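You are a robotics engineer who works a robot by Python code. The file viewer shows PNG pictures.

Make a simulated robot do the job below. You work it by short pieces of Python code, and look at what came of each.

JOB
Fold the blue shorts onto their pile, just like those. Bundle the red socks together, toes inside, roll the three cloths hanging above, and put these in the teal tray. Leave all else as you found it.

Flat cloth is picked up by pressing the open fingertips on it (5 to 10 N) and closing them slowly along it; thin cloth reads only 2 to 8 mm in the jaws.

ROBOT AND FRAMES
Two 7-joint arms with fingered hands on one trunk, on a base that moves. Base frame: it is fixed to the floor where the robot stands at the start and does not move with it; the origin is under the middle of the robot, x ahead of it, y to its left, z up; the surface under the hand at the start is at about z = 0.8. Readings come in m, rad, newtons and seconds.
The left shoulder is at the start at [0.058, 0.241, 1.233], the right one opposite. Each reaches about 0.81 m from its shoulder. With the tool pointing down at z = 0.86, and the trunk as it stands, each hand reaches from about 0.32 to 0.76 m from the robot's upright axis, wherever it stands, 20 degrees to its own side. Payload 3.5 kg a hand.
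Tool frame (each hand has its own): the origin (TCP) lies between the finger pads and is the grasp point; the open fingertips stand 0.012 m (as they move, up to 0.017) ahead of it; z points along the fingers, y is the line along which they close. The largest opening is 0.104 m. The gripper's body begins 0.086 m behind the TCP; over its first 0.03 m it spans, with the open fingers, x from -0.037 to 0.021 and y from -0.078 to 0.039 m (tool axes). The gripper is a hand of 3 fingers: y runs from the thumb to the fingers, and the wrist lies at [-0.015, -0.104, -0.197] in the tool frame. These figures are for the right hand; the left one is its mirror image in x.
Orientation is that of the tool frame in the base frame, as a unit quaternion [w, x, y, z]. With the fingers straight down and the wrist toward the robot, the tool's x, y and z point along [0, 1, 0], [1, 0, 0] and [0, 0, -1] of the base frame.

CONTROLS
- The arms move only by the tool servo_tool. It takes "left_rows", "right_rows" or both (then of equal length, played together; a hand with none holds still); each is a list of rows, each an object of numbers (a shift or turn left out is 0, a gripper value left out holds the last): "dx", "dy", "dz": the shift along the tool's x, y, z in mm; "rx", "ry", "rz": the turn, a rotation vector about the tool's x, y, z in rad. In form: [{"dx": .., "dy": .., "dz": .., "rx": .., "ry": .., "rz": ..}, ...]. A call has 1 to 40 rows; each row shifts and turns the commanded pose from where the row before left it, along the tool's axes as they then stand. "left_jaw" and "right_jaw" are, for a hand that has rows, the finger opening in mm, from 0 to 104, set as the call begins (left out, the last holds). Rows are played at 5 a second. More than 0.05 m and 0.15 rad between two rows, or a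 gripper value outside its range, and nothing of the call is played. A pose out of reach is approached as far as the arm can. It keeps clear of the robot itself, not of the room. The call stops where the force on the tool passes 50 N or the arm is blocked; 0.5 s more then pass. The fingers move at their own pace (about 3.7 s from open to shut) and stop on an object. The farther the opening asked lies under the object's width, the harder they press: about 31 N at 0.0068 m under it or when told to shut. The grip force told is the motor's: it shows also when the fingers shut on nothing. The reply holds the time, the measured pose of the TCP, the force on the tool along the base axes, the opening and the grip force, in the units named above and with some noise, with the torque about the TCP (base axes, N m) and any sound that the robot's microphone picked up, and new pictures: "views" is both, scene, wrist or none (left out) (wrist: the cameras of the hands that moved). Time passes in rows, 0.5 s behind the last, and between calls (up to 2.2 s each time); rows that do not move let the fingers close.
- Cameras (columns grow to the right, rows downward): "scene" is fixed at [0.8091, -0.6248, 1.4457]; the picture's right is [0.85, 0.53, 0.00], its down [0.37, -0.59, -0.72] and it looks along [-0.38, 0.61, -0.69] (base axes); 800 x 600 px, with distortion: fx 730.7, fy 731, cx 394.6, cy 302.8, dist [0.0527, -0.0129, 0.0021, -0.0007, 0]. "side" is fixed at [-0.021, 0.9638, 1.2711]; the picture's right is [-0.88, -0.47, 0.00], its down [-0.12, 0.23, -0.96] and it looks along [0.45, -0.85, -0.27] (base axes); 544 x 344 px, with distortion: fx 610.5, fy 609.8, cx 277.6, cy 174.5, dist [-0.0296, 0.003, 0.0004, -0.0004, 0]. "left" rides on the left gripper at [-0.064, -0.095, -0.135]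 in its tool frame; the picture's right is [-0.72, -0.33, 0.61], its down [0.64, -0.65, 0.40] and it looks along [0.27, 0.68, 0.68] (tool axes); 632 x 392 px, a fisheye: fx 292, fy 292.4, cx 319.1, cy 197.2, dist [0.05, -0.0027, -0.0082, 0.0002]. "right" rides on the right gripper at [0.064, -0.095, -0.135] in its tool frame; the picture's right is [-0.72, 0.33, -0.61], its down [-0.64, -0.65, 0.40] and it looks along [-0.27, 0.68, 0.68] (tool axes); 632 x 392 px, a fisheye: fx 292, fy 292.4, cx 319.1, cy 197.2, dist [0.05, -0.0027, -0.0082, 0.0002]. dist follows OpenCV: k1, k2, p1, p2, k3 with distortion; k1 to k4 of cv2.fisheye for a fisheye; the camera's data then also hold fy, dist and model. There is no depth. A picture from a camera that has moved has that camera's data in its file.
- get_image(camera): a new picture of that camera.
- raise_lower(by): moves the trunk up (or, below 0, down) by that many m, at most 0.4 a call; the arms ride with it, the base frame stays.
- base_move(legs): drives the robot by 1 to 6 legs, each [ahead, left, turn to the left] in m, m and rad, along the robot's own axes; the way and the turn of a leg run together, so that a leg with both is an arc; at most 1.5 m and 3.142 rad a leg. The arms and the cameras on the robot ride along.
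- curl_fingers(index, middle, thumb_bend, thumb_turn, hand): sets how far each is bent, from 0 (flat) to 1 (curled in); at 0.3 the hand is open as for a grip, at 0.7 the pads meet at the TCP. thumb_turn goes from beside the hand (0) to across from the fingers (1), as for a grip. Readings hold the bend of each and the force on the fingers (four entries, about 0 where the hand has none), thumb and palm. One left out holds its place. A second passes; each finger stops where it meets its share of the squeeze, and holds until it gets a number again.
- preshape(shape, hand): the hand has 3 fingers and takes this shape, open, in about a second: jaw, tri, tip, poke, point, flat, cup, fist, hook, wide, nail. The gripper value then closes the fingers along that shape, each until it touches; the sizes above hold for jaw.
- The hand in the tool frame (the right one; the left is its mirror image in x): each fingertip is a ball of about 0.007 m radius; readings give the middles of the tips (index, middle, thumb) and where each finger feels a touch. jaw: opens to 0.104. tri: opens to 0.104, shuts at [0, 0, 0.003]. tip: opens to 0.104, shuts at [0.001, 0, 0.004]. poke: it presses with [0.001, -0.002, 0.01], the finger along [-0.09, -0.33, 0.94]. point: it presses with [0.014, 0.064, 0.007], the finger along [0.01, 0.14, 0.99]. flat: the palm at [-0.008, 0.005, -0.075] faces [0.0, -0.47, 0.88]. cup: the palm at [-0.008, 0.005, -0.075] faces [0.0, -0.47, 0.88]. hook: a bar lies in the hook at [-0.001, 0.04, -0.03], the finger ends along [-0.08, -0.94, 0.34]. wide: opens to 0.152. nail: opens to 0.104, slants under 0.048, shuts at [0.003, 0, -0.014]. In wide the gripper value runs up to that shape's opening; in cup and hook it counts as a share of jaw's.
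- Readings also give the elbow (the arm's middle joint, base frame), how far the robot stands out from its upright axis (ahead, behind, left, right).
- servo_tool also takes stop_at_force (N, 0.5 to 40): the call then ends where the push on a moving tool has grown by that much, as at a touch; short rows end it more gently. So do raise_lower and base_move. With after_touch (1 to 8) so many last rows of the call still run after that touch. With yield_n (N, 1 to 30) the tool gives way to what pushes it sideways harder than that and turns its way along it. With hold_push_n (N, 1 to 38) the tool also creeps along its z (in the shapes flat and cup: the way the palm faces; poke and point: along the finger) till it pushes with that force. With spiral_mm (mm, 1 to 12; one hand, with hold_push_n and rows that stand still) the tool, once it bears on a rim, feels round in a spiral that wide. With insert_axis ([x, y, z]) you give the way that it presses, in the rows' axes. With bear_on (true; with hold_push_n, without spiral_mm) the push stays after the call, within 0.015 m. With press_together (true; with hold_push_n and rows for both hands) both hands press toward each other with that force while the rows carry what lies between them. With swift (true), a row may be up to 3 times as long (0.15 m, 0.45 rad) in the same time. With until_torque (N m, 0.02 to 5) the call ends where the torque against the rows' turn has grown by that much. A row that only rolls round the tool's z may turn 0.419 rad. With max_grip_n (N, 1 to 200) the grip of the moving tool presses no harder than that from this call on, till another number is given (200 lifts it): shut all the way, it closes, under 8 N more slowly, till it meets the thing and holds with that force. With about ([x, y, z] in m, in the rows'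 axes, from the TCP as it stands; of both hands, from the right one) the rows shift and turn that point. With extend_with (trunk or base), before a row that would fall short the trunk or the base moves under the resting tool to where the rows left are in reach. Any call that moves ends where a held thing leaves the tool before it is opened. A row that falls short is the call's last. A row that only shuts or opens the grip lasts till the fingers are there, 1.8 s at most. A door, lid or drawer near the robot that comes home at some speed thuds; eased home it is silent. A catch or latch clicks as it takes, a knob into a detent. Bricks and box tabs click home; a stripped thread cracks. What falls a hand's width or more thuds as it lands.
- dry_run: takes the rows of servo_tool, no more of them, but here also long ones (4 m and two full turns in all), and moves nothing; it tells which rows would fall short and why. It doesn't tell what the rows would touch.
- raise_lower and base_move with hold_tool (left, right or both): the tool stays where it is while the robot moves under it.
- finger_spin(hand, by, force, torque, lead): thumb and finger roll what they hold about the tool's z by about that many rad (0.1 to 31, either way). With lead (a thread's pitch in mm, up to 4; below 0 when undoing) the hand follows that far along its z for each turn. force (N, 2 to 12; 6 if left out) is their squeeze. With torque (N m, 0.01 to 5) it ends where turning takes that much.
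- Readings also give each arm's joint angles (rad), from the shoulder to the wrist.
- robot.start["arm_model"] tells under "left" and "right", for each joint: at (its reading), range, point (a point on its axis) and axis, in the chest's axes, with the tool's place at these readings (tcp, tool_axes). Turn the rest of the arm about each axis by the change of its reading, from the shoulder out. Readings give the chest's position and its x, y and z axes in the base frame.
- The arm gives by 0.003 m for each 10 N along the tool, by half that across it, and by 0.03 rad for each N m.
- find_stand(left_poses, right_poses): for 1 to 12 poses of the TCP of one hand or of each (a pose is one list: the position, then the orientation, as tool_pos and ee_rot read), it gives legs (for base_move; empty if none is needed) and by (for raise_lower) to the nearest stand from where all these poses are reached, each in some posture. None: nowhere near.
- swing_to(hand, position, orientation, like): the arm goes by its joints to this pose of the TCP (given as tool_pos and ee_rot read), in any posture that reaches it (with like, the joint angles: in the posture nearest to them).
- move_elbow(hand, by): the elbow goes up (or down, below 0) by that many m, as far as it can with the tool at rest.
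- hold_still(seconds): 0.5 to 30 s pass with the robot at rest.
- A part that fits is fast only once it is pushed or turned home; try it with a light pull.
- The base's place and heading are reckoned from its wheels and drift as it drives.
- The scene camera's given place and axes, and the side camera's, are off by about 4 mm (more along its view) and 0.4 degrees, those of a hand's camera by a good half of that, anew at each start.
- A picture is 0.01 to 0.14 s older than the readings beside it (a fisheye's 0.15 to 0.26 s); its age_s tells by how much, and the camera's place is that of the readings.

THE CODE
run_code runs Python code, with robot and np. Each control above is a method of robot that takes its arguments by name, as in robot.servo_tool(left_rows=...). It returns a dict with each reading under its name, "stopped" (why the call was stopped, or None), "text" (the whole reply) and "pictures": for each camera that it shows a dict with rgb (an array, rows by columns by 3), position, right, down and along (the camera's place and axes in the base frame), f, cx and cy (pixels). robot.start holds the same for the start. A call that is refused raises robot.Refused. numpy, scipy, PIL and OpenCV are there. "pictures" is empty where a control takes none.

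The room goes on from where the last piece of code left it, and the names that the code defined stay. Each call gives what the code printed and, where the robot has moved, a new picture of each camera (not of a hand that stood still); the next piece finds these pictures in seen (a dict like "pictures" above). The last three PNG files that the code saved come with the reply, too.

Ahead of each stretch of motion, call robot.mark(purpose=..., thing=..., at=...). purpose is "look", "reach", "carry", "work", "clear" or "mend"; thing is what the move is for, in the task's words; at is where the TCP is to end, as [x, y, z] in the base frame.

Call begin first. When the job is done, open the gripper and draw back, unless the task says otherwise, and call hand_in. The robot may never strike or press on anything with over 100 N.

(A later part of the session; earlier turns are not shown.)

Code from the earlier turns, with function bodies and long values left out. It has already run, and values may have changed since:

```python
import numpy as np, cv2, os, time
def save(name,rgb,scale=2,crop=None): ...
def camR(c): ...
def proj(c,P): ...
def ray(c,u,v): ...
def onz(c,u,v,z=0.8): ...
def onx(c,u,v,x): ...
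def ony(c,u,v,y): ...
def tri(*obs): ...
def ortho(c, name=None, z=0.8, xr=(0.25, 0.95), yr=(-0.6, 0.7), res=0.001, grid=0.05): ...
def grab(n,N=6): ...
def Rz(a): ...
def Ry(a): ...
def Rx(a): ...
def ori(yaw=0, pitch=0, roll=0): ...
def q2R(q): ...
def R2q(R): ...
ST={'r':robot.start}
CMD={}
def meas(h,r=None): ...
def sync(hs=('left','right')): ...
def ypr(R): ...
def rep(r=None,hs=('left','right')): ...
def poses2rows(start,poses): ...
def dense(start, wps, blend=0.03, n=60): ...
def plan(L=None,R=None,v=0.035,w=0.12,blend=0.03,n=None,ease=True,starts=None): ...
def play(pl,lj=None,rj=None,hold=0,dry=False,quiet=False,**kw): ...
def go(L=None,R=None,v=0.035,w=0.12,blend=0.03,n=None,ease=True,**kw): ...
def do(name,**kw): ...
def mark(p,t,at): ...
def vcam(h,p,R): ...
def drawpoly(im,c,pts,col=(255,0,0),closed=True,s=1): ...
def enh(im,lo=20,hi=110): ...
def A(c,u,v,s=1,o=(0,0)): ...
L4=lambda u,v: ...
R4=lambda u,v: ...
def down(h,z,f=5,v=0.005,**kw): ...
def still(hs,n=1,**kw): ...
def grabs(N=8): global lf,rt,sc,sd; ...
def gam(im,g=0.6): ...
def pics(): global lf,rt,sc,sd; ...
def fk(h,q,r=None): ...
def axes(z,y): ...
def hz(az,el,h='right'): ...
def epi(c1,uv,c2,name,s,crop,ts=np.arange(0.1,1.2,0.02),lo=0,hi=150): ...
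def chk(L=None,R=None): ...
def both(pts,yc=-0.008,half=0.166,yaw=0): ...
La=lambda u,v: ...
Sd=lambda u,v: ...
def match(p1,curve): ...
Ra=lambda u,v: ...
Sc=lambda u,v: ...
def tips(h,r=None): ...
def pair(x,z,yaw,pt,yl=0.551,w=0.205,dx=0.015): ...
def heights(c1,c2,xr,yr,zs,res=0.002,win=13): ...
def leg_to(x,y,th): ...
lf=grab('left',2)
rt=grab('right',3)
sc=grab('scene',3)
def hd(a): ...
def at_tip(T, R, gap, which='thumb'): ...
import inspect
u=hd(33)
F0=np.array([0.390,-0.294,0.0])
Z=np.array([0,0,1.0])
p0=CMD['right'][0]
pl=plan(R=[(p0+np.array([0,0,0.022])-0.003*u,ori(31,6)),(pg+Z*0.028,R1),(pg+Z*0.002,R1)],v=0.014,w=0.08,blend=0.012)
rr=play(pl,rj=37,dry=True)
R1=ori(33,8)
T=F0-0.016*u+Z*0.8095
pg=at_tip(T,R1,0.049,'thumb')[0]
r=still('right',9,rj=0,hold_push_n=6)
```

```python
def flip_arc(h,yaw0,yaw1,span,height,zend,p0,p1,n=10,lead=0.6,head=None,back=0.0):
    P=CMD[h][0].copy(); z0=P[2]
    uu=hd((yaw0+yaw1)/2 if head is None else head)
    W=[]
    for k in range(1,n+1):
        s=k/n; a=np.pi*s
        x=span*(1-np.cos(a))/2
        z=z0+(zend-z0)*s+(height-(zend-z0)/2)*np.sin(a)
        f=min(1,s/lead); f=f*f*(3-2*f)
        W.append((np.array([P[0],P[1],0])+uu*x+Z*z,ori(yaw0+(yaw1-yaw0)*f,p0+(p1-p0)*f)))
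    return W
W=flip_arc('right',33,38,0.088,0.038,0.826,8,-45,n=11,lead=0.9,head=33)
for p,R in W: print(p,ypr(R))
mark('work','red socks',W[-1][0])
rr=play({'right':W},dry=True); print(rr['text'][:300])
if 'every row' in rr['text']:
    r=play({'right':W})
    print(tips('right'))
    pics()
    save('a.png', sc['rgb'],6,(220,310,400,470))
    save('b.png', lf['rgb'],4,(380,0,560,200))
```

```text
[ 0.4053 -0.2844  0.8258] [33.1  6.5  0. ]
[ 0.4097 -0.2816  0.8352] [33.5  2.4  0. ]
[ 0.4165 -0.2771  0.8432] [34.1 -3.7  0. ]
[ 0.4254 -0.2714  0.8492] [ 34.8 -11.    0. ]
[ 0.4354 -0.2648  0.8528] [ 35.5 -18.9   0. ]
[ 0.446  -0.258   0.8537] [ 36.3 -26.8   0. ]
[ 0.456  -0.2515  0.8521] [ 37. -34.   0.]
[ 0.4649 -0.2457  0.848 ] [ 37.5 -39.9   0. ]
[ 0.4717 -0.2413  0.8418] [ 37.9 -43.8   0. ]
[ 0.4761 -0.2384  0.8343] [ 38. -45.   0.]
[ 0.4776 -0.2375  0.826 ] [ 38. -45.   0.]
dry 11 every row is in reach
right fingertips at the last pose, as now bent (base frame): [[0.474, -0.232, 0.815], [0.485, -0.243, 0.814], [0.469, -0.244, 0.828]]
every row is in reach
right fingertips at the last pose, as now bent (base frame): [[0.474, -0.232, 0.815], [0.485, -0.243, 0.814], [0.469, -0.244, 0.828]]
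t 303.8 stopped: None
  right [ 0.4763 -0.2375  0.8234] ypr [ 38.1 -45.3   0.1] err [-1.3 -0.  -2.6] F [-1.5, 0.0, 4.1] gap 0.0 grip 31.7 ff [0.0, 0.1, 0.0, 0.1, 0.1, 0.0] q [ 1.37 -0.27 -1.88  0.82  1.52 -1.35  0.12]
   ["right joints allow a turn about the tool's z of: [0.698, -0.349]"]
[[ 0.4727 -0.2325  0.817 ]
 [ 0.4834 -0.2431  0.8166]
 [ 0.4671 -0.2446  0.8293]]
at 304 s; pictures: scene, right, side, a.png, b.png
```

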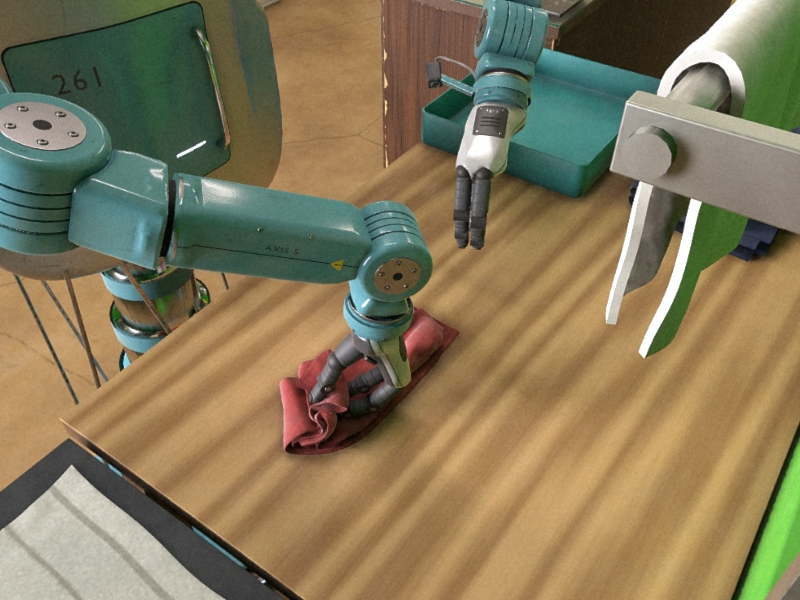

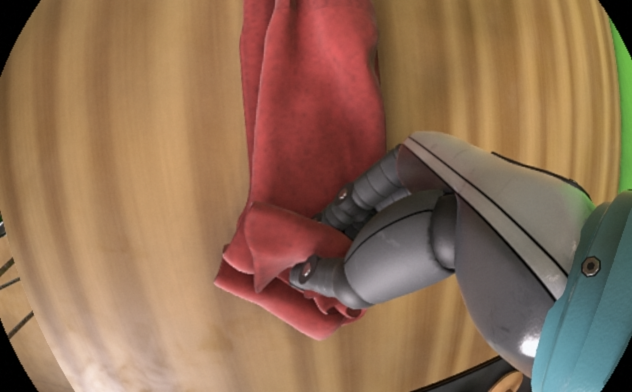

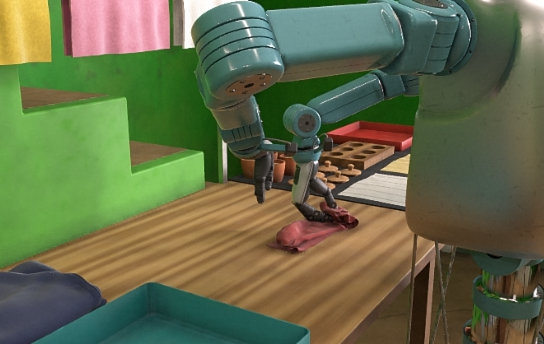

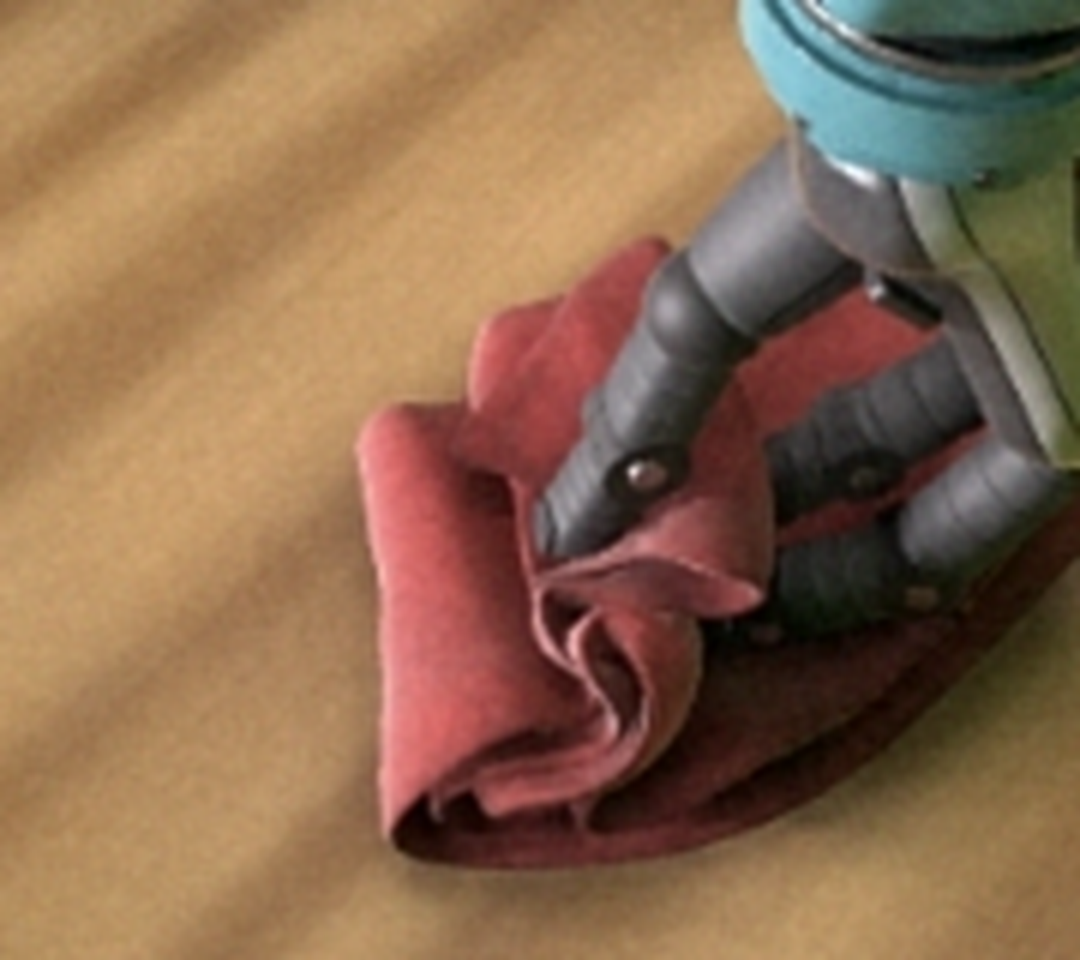

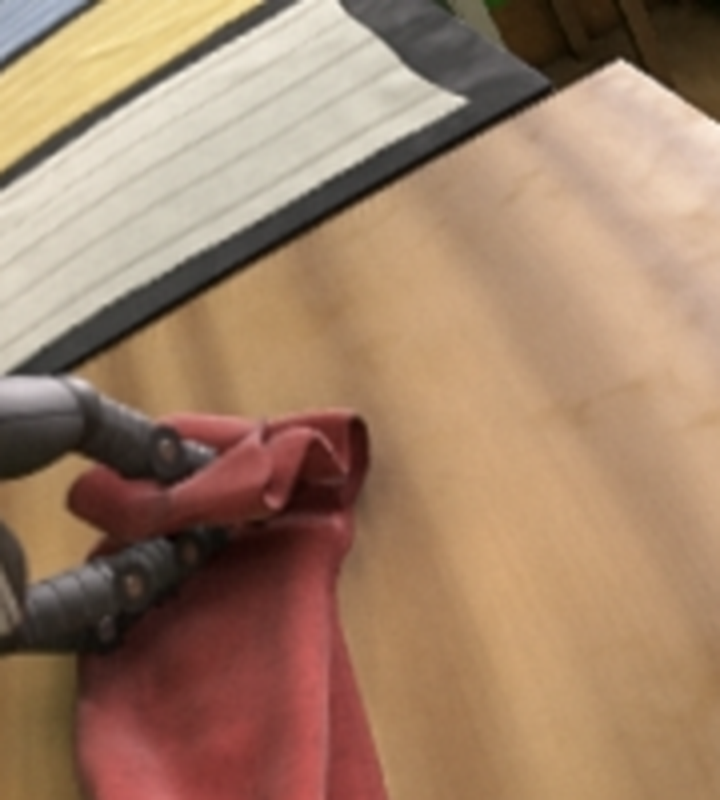

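```python
u=hd(40)
T0=tips('right')[2]
W=[]
spec=[(0.000,0.006,0.019,-39),(0.001,0.007,0.022,-32),(0.002,0.007,0.027,-25),(0.003,0.006,0.033,-19),(0.005,0.005,0.039,-14),(0.007,0.003,0.045,-9),(0.009,0.001,0.050,-6),(0.010,-0.001,0.055,-3),(0.010,-0.002,0.057,-2)]
for i,(s,dz,g,pt) in enumerate(spec):
    R=ori(38+2*i,pt)
    W.append(at_tip(T0+u*s+Z*dz,R,g,'thumb'))
for p,R in W: print(p)
mark('work','red socks',W[-1][0])
r=play({'right':W},rj=42)
print(tips('right'))
pics()
save('a.png', sc['rgb'],6,(220,310,400,470))
ortho(sc,'o1.png',z=0.812,xr=(0.38,0.60),yr=(-0.34,-0.02),res=0.0004,grid=0.02)
ortho(rt,'o2.png',z=0.812,xr=(0.38,0.60),yr=(-0.34,-0.02),res=0.0004,grid=0.02)
```

```text
[ 0.4792 -0.2351  0.8273]
[ 0.4813 -0.2327  0.8295]
[ 0.4839 -0.2296  0.8306]
[ 0.4865 -0.2261  0.8308]
[ 0.4897 -0.2219  0.8312]
[ 0.4926 -0.2177  0.8311]
[ 0.495  -0.2138  0.8304]
[ 0.4964 -0.2105  0.83  ]
[ 0.496  -0.209   0.8296]
t 306.1 stopped: None
  right [ 0.4955 -0.2092  0.8264] ypr [54.1 -2.5 -0.2] err [-0.5 -0.2 -3.2] F [-0.2, -0.1, 0.5] gap 0.0266 grip 1.7 ff [0.1, 0.0, 0.0, 0.0, 0.0, 0.1] q [ 1.26  0.22 -1.72  1.53  1.09 -0.73  0.11]
   ["right joints allow a turn about the tool's z of: [2.094, -1.222]"]
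[[ 0.5031 -0.1877  0.8214]
 [ 0.5173 -0.1989  0.8213]
 [ 0.486  -0.2222  0.8257]]
at 306 s; pictures: scene, right, side, a.png, o1.png, o2.png
```

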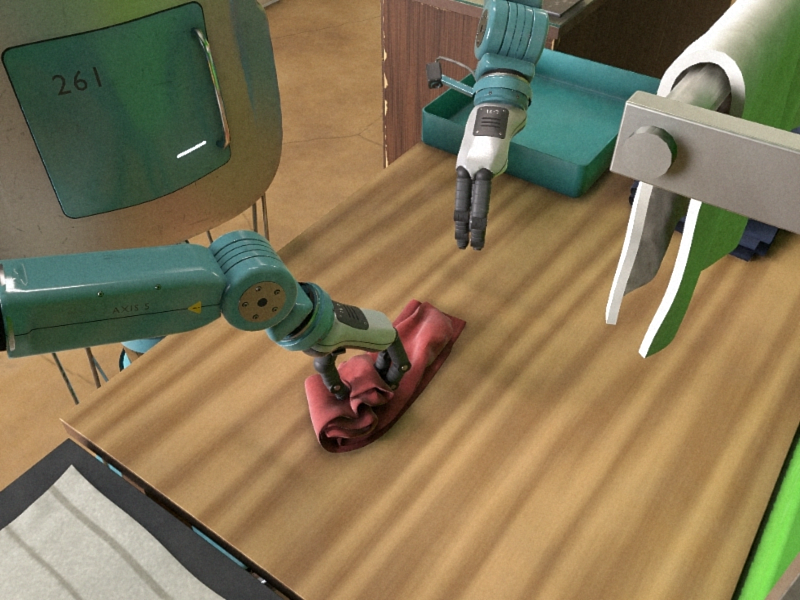

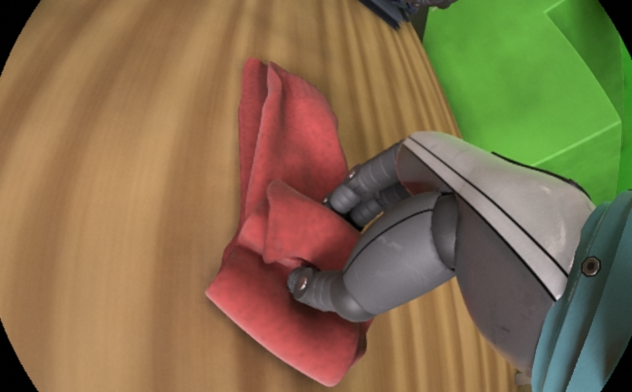

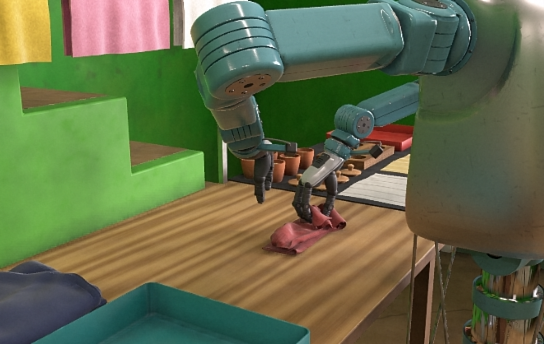

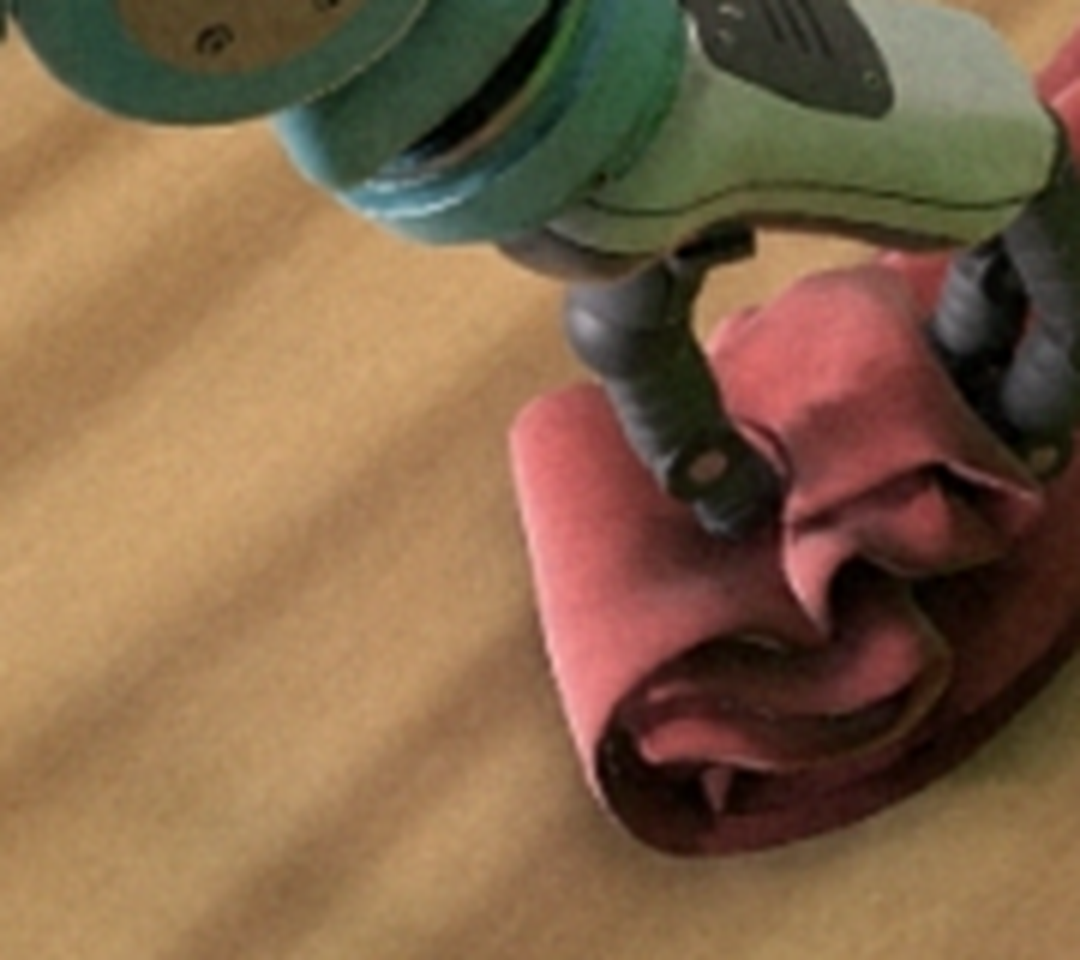

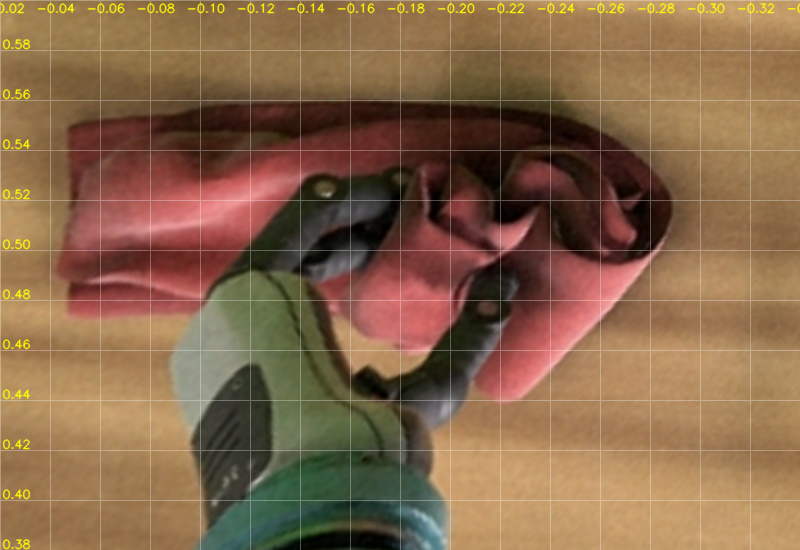

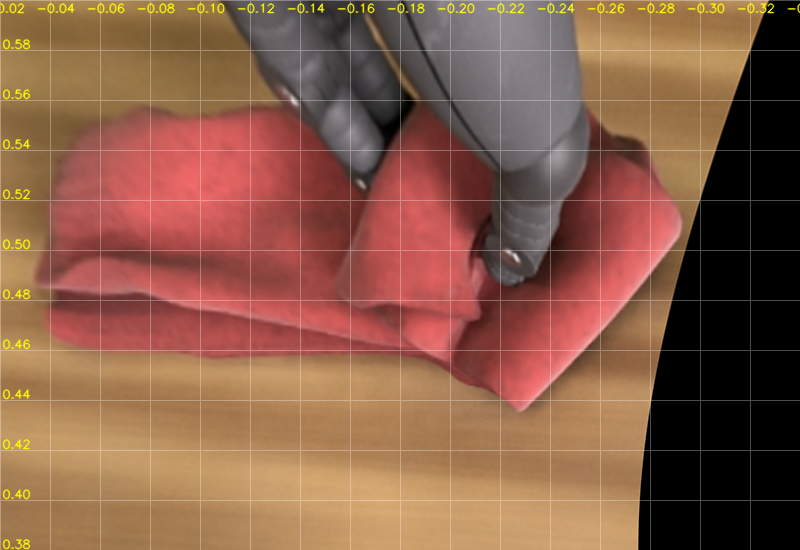

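```python
sync(('right',))
u=hd(52); F0=np.array([0.478,-0.257,0.0])
R1=ori(52,9)
T=F0-0.017*u+Z*0.8095
pg=at_tip(T,R1,0.053,'thumb')[0]
p0=CMD['right'][0]
mark('reach','red socks',pg)
pl=plan(R=[(p0+Z*0.032,ori(54,0)),(pg+Z*0.04,R1),(pg+Z*0.002,R1)],v=0.016,w=0.08,blend=0.015)
rr=play(pl,rj=39,dry=True); print(rr['text'][:40])
r=play(pl,rj=39)
print(tips('right'))
pics()
save('a.png', sc['rgb'],6,(220,310,400,470))
```

```text
dry 8 every row is in reach
right fingertips at the last pose, as now bent (base frame): [[0.496, -0.223, 0.819], [0.509, -0.234, 0.819], [0.477, -0.257, 0.815]]
every row is in reach
right fingertips a
t 308.3 stopped: None
  right [ 0.4873 -0.2443  0.8208] ypr [52.2  9.2  0.3] err [-0.6  0.1  0.5] F [-0.2, -0.3, 3.1] gap 0.0389 grip 0.1 ff [0.0, 0.0, 0.0, 0.0, 0.0, 0.1] q [ 1.17  0.44 -1.7   1.64  1.02 -0.48  0.07]
   ["right joints allow a turn about the tool's z of: [2.094, 0.0]"]
[[ 0.4995 -0.2198  0.821 ]
 [ 0.5124 -0.2295  0.8212]
 [ 0.4713 -0.265   0.8138]]
at 308 s; pictures: scene, right, side, a.png
```

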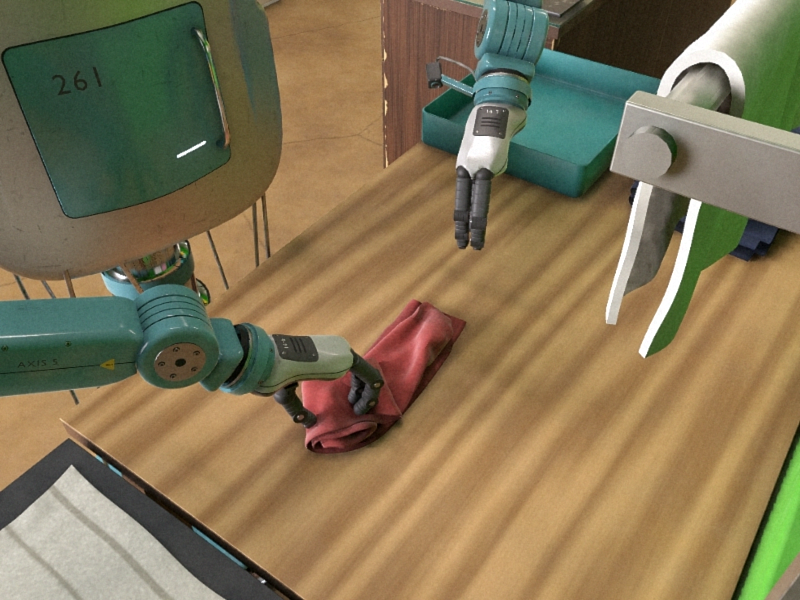

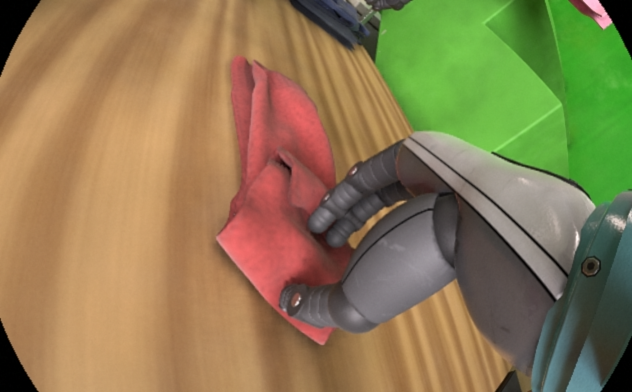

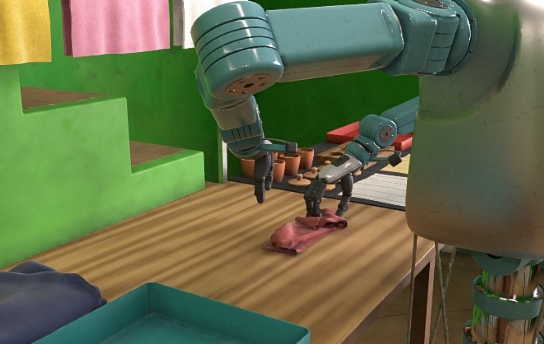

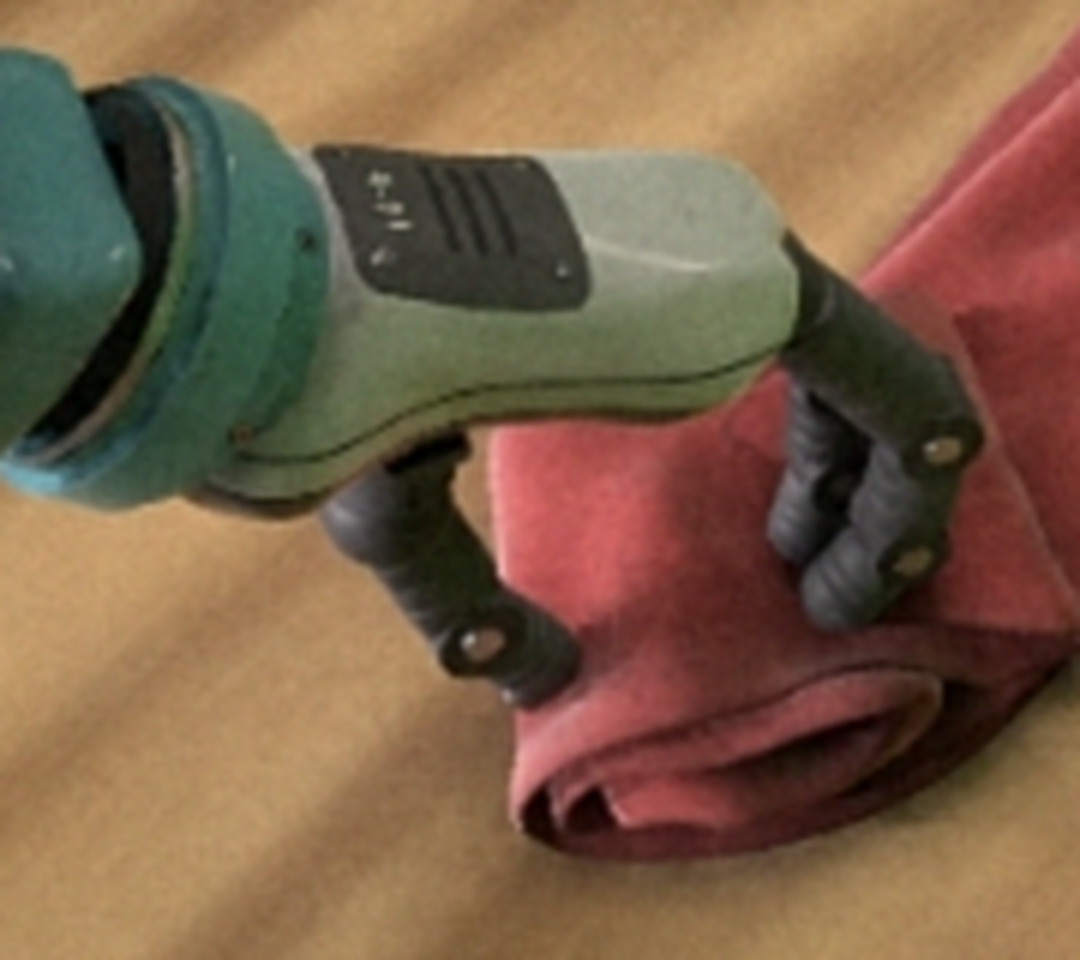

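```python
p0=CMD['right'][0].copy()
R1=ori(52,10)
pg=p0-0.013*u-Z*0.003
mark('reach','red socks',pg)
W=[(p0+Z*0.010-0.002*u,R1),(p0+Z*0.014-0.009*u,R1),(p0+Z*0.008-0.014*u,R1),(pg+Z*0.002,R1),(pg,R1)]
r=play({'right':W},quiet=True)
r=still('right',2,hold_push_n=6)
print(tips('right'))
pics()
save('a.png', sc['rgb'],6,(220,310,400,470))
```

```text
t 310.4 stopped: None
  right [ 0.4795 -0.2546  0.817 ] ypr [51.8 10.3  0.4] err [-0.4  0.  -0.3] F [-0.6, -0.7, 5.3] gap 0.0392 grip 0.0 ff [0.1, 0.1, 0.0, 0.0, 1.5, 0.0] q [ 1.15  0.48 -1.7   1.67  1.   -0.45  0.06]
   ["right joints allow a turn about the tool's z of: [2.094, 0.0]"]
[[ 0.4914 -0.2289  0.8176]
 [ 0.5046 -0.2399  0.8179]
 [ 0.4621 -0.2758  0.8089]]
at 311 s; pictures: scene, right, side, a.png
```

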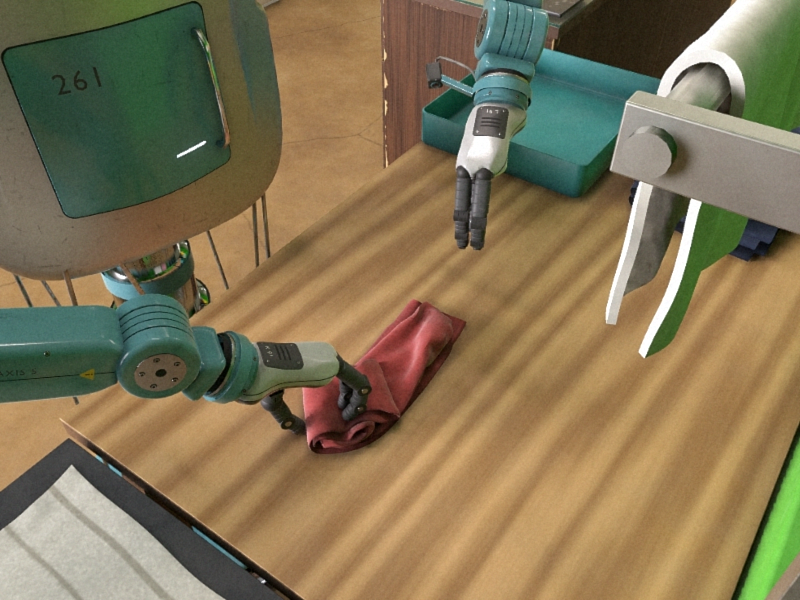

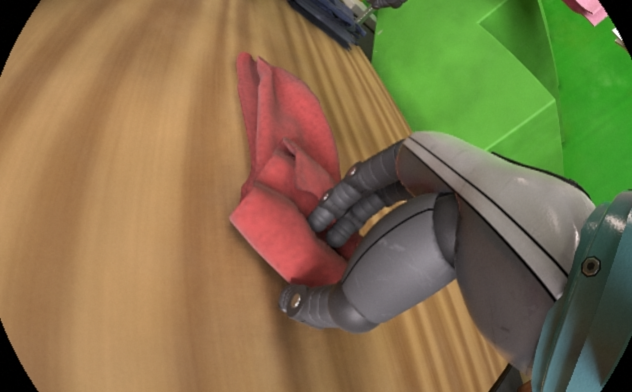

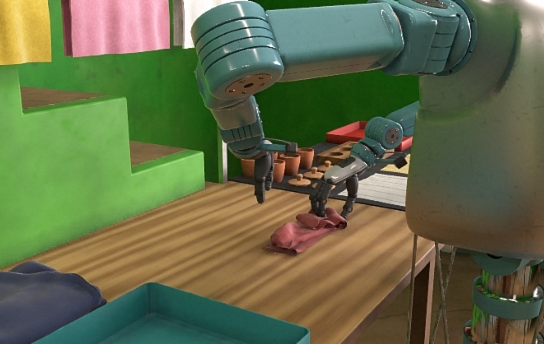

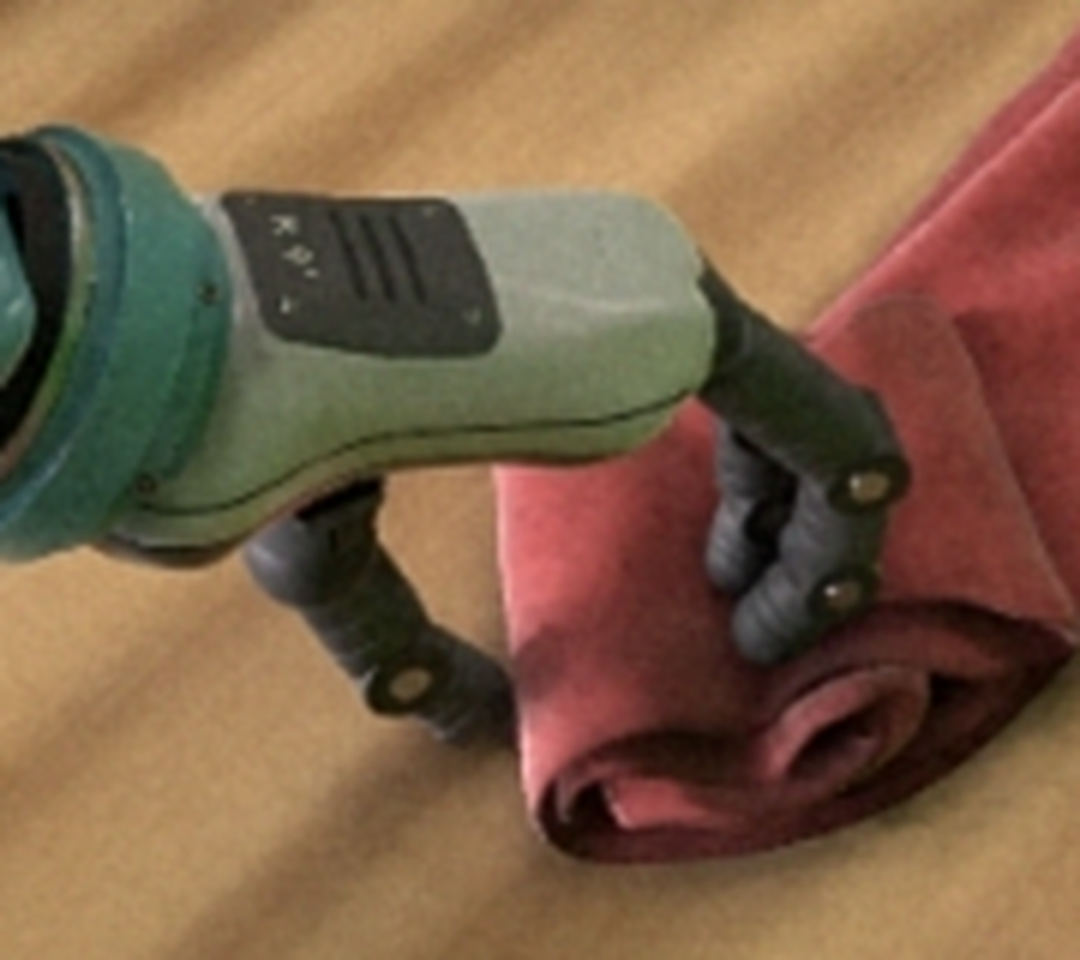

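```python
r=still('right',7,rj=0,hold_push_n=6,max_grip_n=15)
print(tips('right'), r['right_fingertips'])
pics()
save('a.png', sc['rgb'],6,(220,310,400,470))
```

```text
t 313.9 stopped: None
  right [ 0.4803 -0.2525  0.8187] ypr [51.8 10.6  0.4] err [0.8 2.1 1.7] F [0.2, 1.6, 5.9] gap 0.0126 grip 15.0 ff [0.0, 0.1, 0.1, 0.0, 0.1, 0.0] q [ 1.15  0.48 -1.7   1.67  1.   -0.45  0.06]
   ["right joints allow a turn about the tool's z of: [2.094, 0.0]"]
[[ 0.485  -0.2391  0.8174]
 [ 0.498  -0.2501  0.8174]
 [ 0.4749 -0.259   0.8148]] [[0.0046, 0.013, 0.0038], [-0.0124, 0.0124, 0.0036], [0.0002, -0.009, 0.0023]]
at 314 s; pictures: scene, right, side, a.png
```

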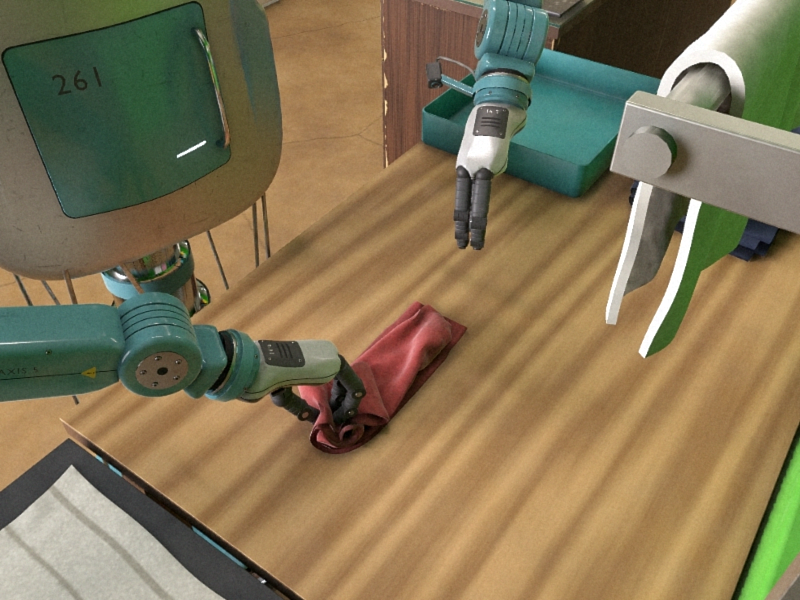

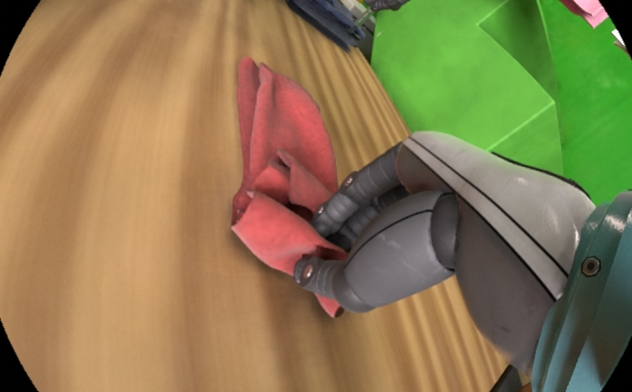

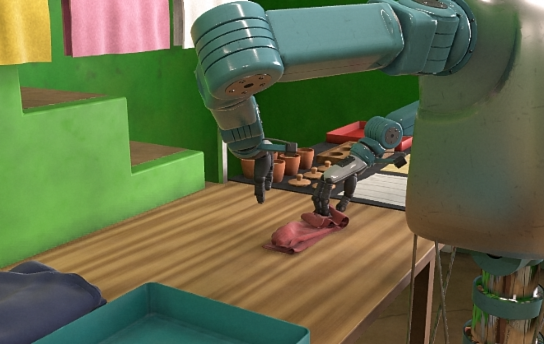

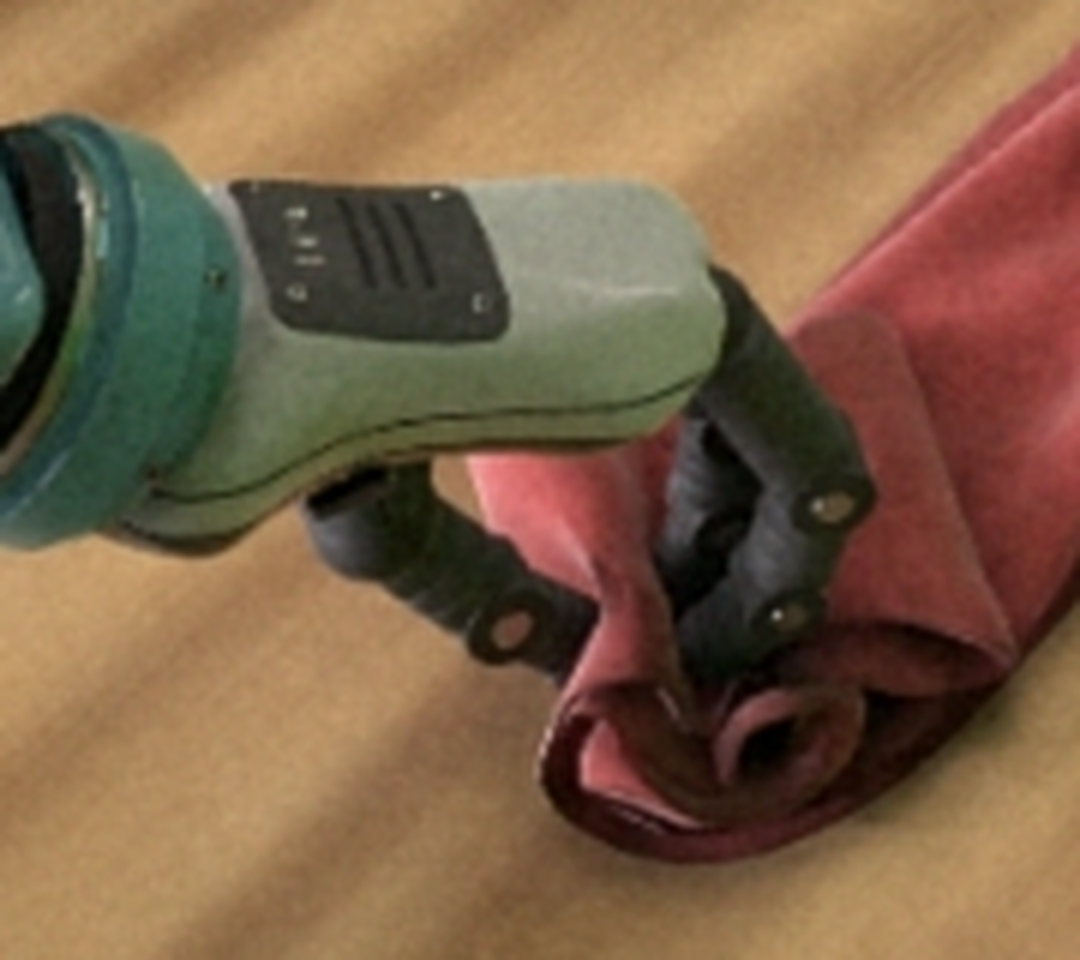

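```python
for yaw1 in (84,75,65):
    W=flip_arc('right',52,yaw1,0.092,0.036,0.834,10,-42,n=12,lead=0.9,head=73)
    rr=play({'right':W},dry=True,quiet=True); print(yaw1,rr['text'][:400])
```

```text
dry 12 right hand would fall short: row 10, 11, 12 (row 10: joint 2 at its end (1 is at the shoulder); short by 0.008 m and 0.052 rad; the last pose is in reach with the trunk moved by -0.1 m; with extend_with the robot looks for a place from which the rows are in reach)
right fingertips at the last pose, as now bent (base frame): [[0.502, -0.159, 0.818], [0.519, -0.16, 0.819], [0.505, -0.174, 0.834]]
84 right hand would fall short: row 10, 11, 12 (row 10: joint 2 at its end (1 is at the shoulder); short by 0.008 m and 0.052 rad; the last pose is in reach with the trunk moved by -0.1 m; with extend_with the robot looks for a place from which the rows are in reach)
right fingertips at the last pose, as now bent (base frame): [[0.502, -0.159, 0.818], [0.519, -0.16, 0.819], [0.505, -0.174, 0.834]]
dry 12 right hand would fall short: row 10, 11, 12 (row 10: joint 2 at its end (1 is at the shoulder); short by 0.008 m and 0.052 rad; the last pose is in reach with the trunk moved by -0.15 m; with extend_with the robot looks for a place from which the rows are in reach)
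right fingertips at the last pose, as now bent (base frame): [[0.503, -0.158, 0.818], [0.52, -0.162, 0.819], [0.504, -0.174, 0.834]]
75 right hand would fall short: row 10, 11, 12 (row 10: joint 2 at its end (1 is at the shoulder); short by 0.008 m and 0.052 rad; the last pose is in reach with the trunk moved by -0.15 m; with extend_with the robot looks for a place from which the rows are in reach)
right fingertips at the last pose, as now bent (base frame): [[0.503, -0.158, 0.818], [0.52, -0.162, 0.819], [0.504, -0.174, 0.834]]
dry 12 right hand would fall short: row 10, 11, 12 (row 10: joint 2 at its end (1 is at the shoulder); short by 0.009 m and 0.052 rad; the last pose is in reach with the trunk moved by -0.15 m; with extend_with the robot looks for a place from which the rows are in reach)
right fingertips at the last pose, as now bent (base frame): [[0.505, -0.158, 0.818], [0.52, -0.164, 0.819], [0.503, -0.173, 0.834]]
65 right hand would fall short: row 10, 11, 12 (row 10: joint 2 at its end (1 is at the shoulder); short by 0.009 m and 0.052 rad; the last pose is in reach with the trunk moved by -0.15 m; with extend_with the robot looks for a place from which the rows are in reach)
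right fingertips at the last pose, as now bent (base frame): [[0.505, -0.158, 0.818], [0.52, -0.164, 0.819], [0.503, -0.173, 0.834]]
at 314 s; pictures: scene, side
```

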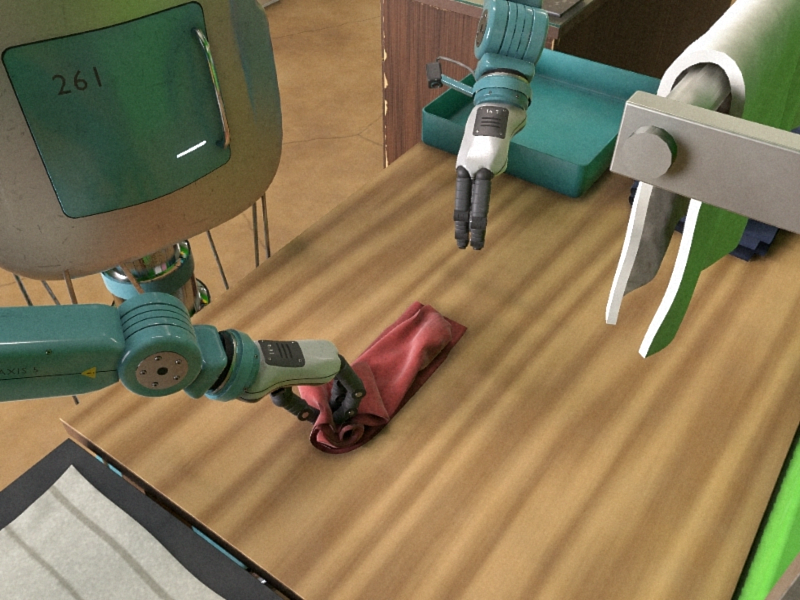

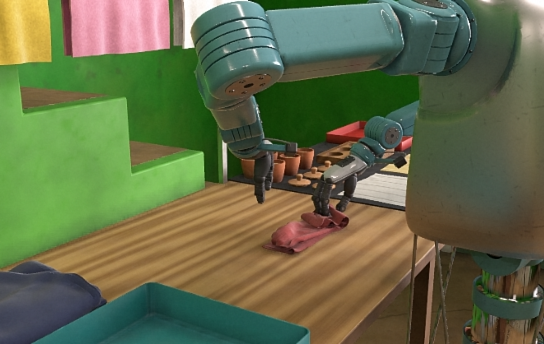

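```python
Wf=flip_arc('right',52,84,0.092,0.036,0.834,10,-42,n=12,lead=0.9,head=73)
mark('work','red socks',Wf[-1][0])
r=play({'right':Wf[:3]},quiet=True)
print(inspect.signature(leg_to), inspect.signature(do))
print(ST['r']['robot x, y, heading'] if 'robot x, y, heading' in ST['r'] else ST['r'].keys())
import dis
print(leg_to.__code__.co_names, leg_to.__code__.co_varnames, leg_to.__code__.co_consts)
```

```text
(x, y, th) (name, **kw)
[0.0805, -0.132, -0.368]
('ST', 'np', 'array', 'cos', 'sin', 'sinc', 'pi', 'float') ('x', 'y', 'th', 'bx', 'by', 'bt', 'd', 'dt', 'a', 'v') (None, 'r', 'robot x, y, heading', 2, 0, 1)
at 315 s; pictures: scene, right, side
```

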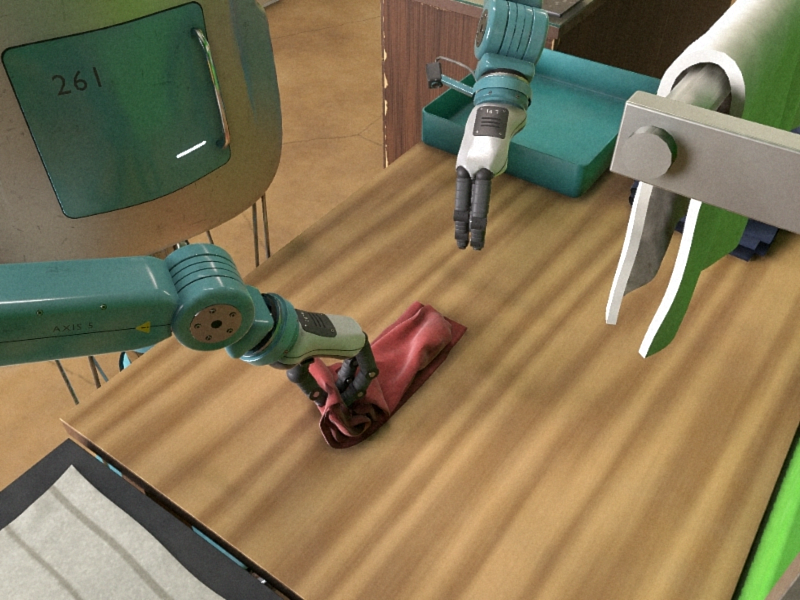

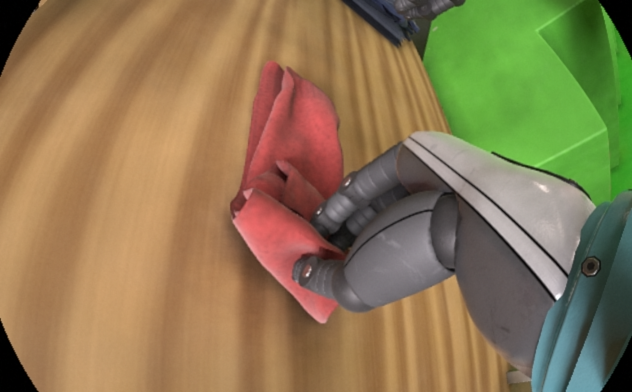

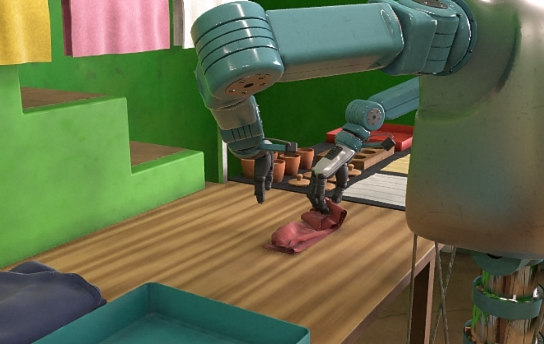

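```python
from scipy.spatial.transform import Rotation as Rot
def pq(p,R):
    q=Rot.from_matrix(R).as_quat()
    return [float(x) for x in p]+[float(q[3]),float(q[0]),float(q[1]),float(q[2])]
ps=[pq(*Wf[2]),pq(*Wf[-1]),pq((0.508,-0.21,0.817),ori(80,10)),pq((0.51,-0.10,0.84),ori(86,-42)),pq((0.51,-0.05,0.845),ori(86,-42))]
rr=robot.find_stand(right_poses=ps); print(rr['text'][:500] if isinstance(rr,dict) else rr)
print(robot.start['arm_model']['right'])
```

```text
legs: [[0.0, 0.15, 0.0]]
by: -0.1
{'at': [0.44401, 0.65048, -0.20176, 2.48692, 0.5702, -1.93033, 0.66462], 'range': [[-1.15192, 2.96706], [-0.40143, 2.56563], [-2.56563, 2.56563], [0.03491, 2.51327], [-2.86234, 2.86234], [-2.00713, 2.00713], [-3.00197, 3.00197]], 'point': [[0.02, -0.1735, 0.0], [0.02, -0.2405, 0.0], [0.0509, -0.2953, -0.065], [0.15, -0.4186, -0.2078], [0.204, -0.3741, -0.1456], [0.2607, -0.2648, -0.0018], [0.2981, -0.2648, -0.042]], 'axis': [[0.0, -1.0, 0.0], [-0.903, 0.0, -0.4296], [0.3418, -0.6056, -0.7186], [-0.0739, -0.7797, 0.6218], [0.2992, 0.5775, 0.7596], [0.4514, -0.787, 0.4205], [0.6816, 0.0, -0.7317]], 'slides': [False, False, False, False, False, False, False], 'tcp': [0.385, -0.2497, -0.1871], 'tool_axes': [[-0.0001, 1.0, -0.0001], [0.9946, 0.0001, 0.104], [0.104, -0.0001, -0.9946]]}
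at 315 s; pictures: scene, side
```

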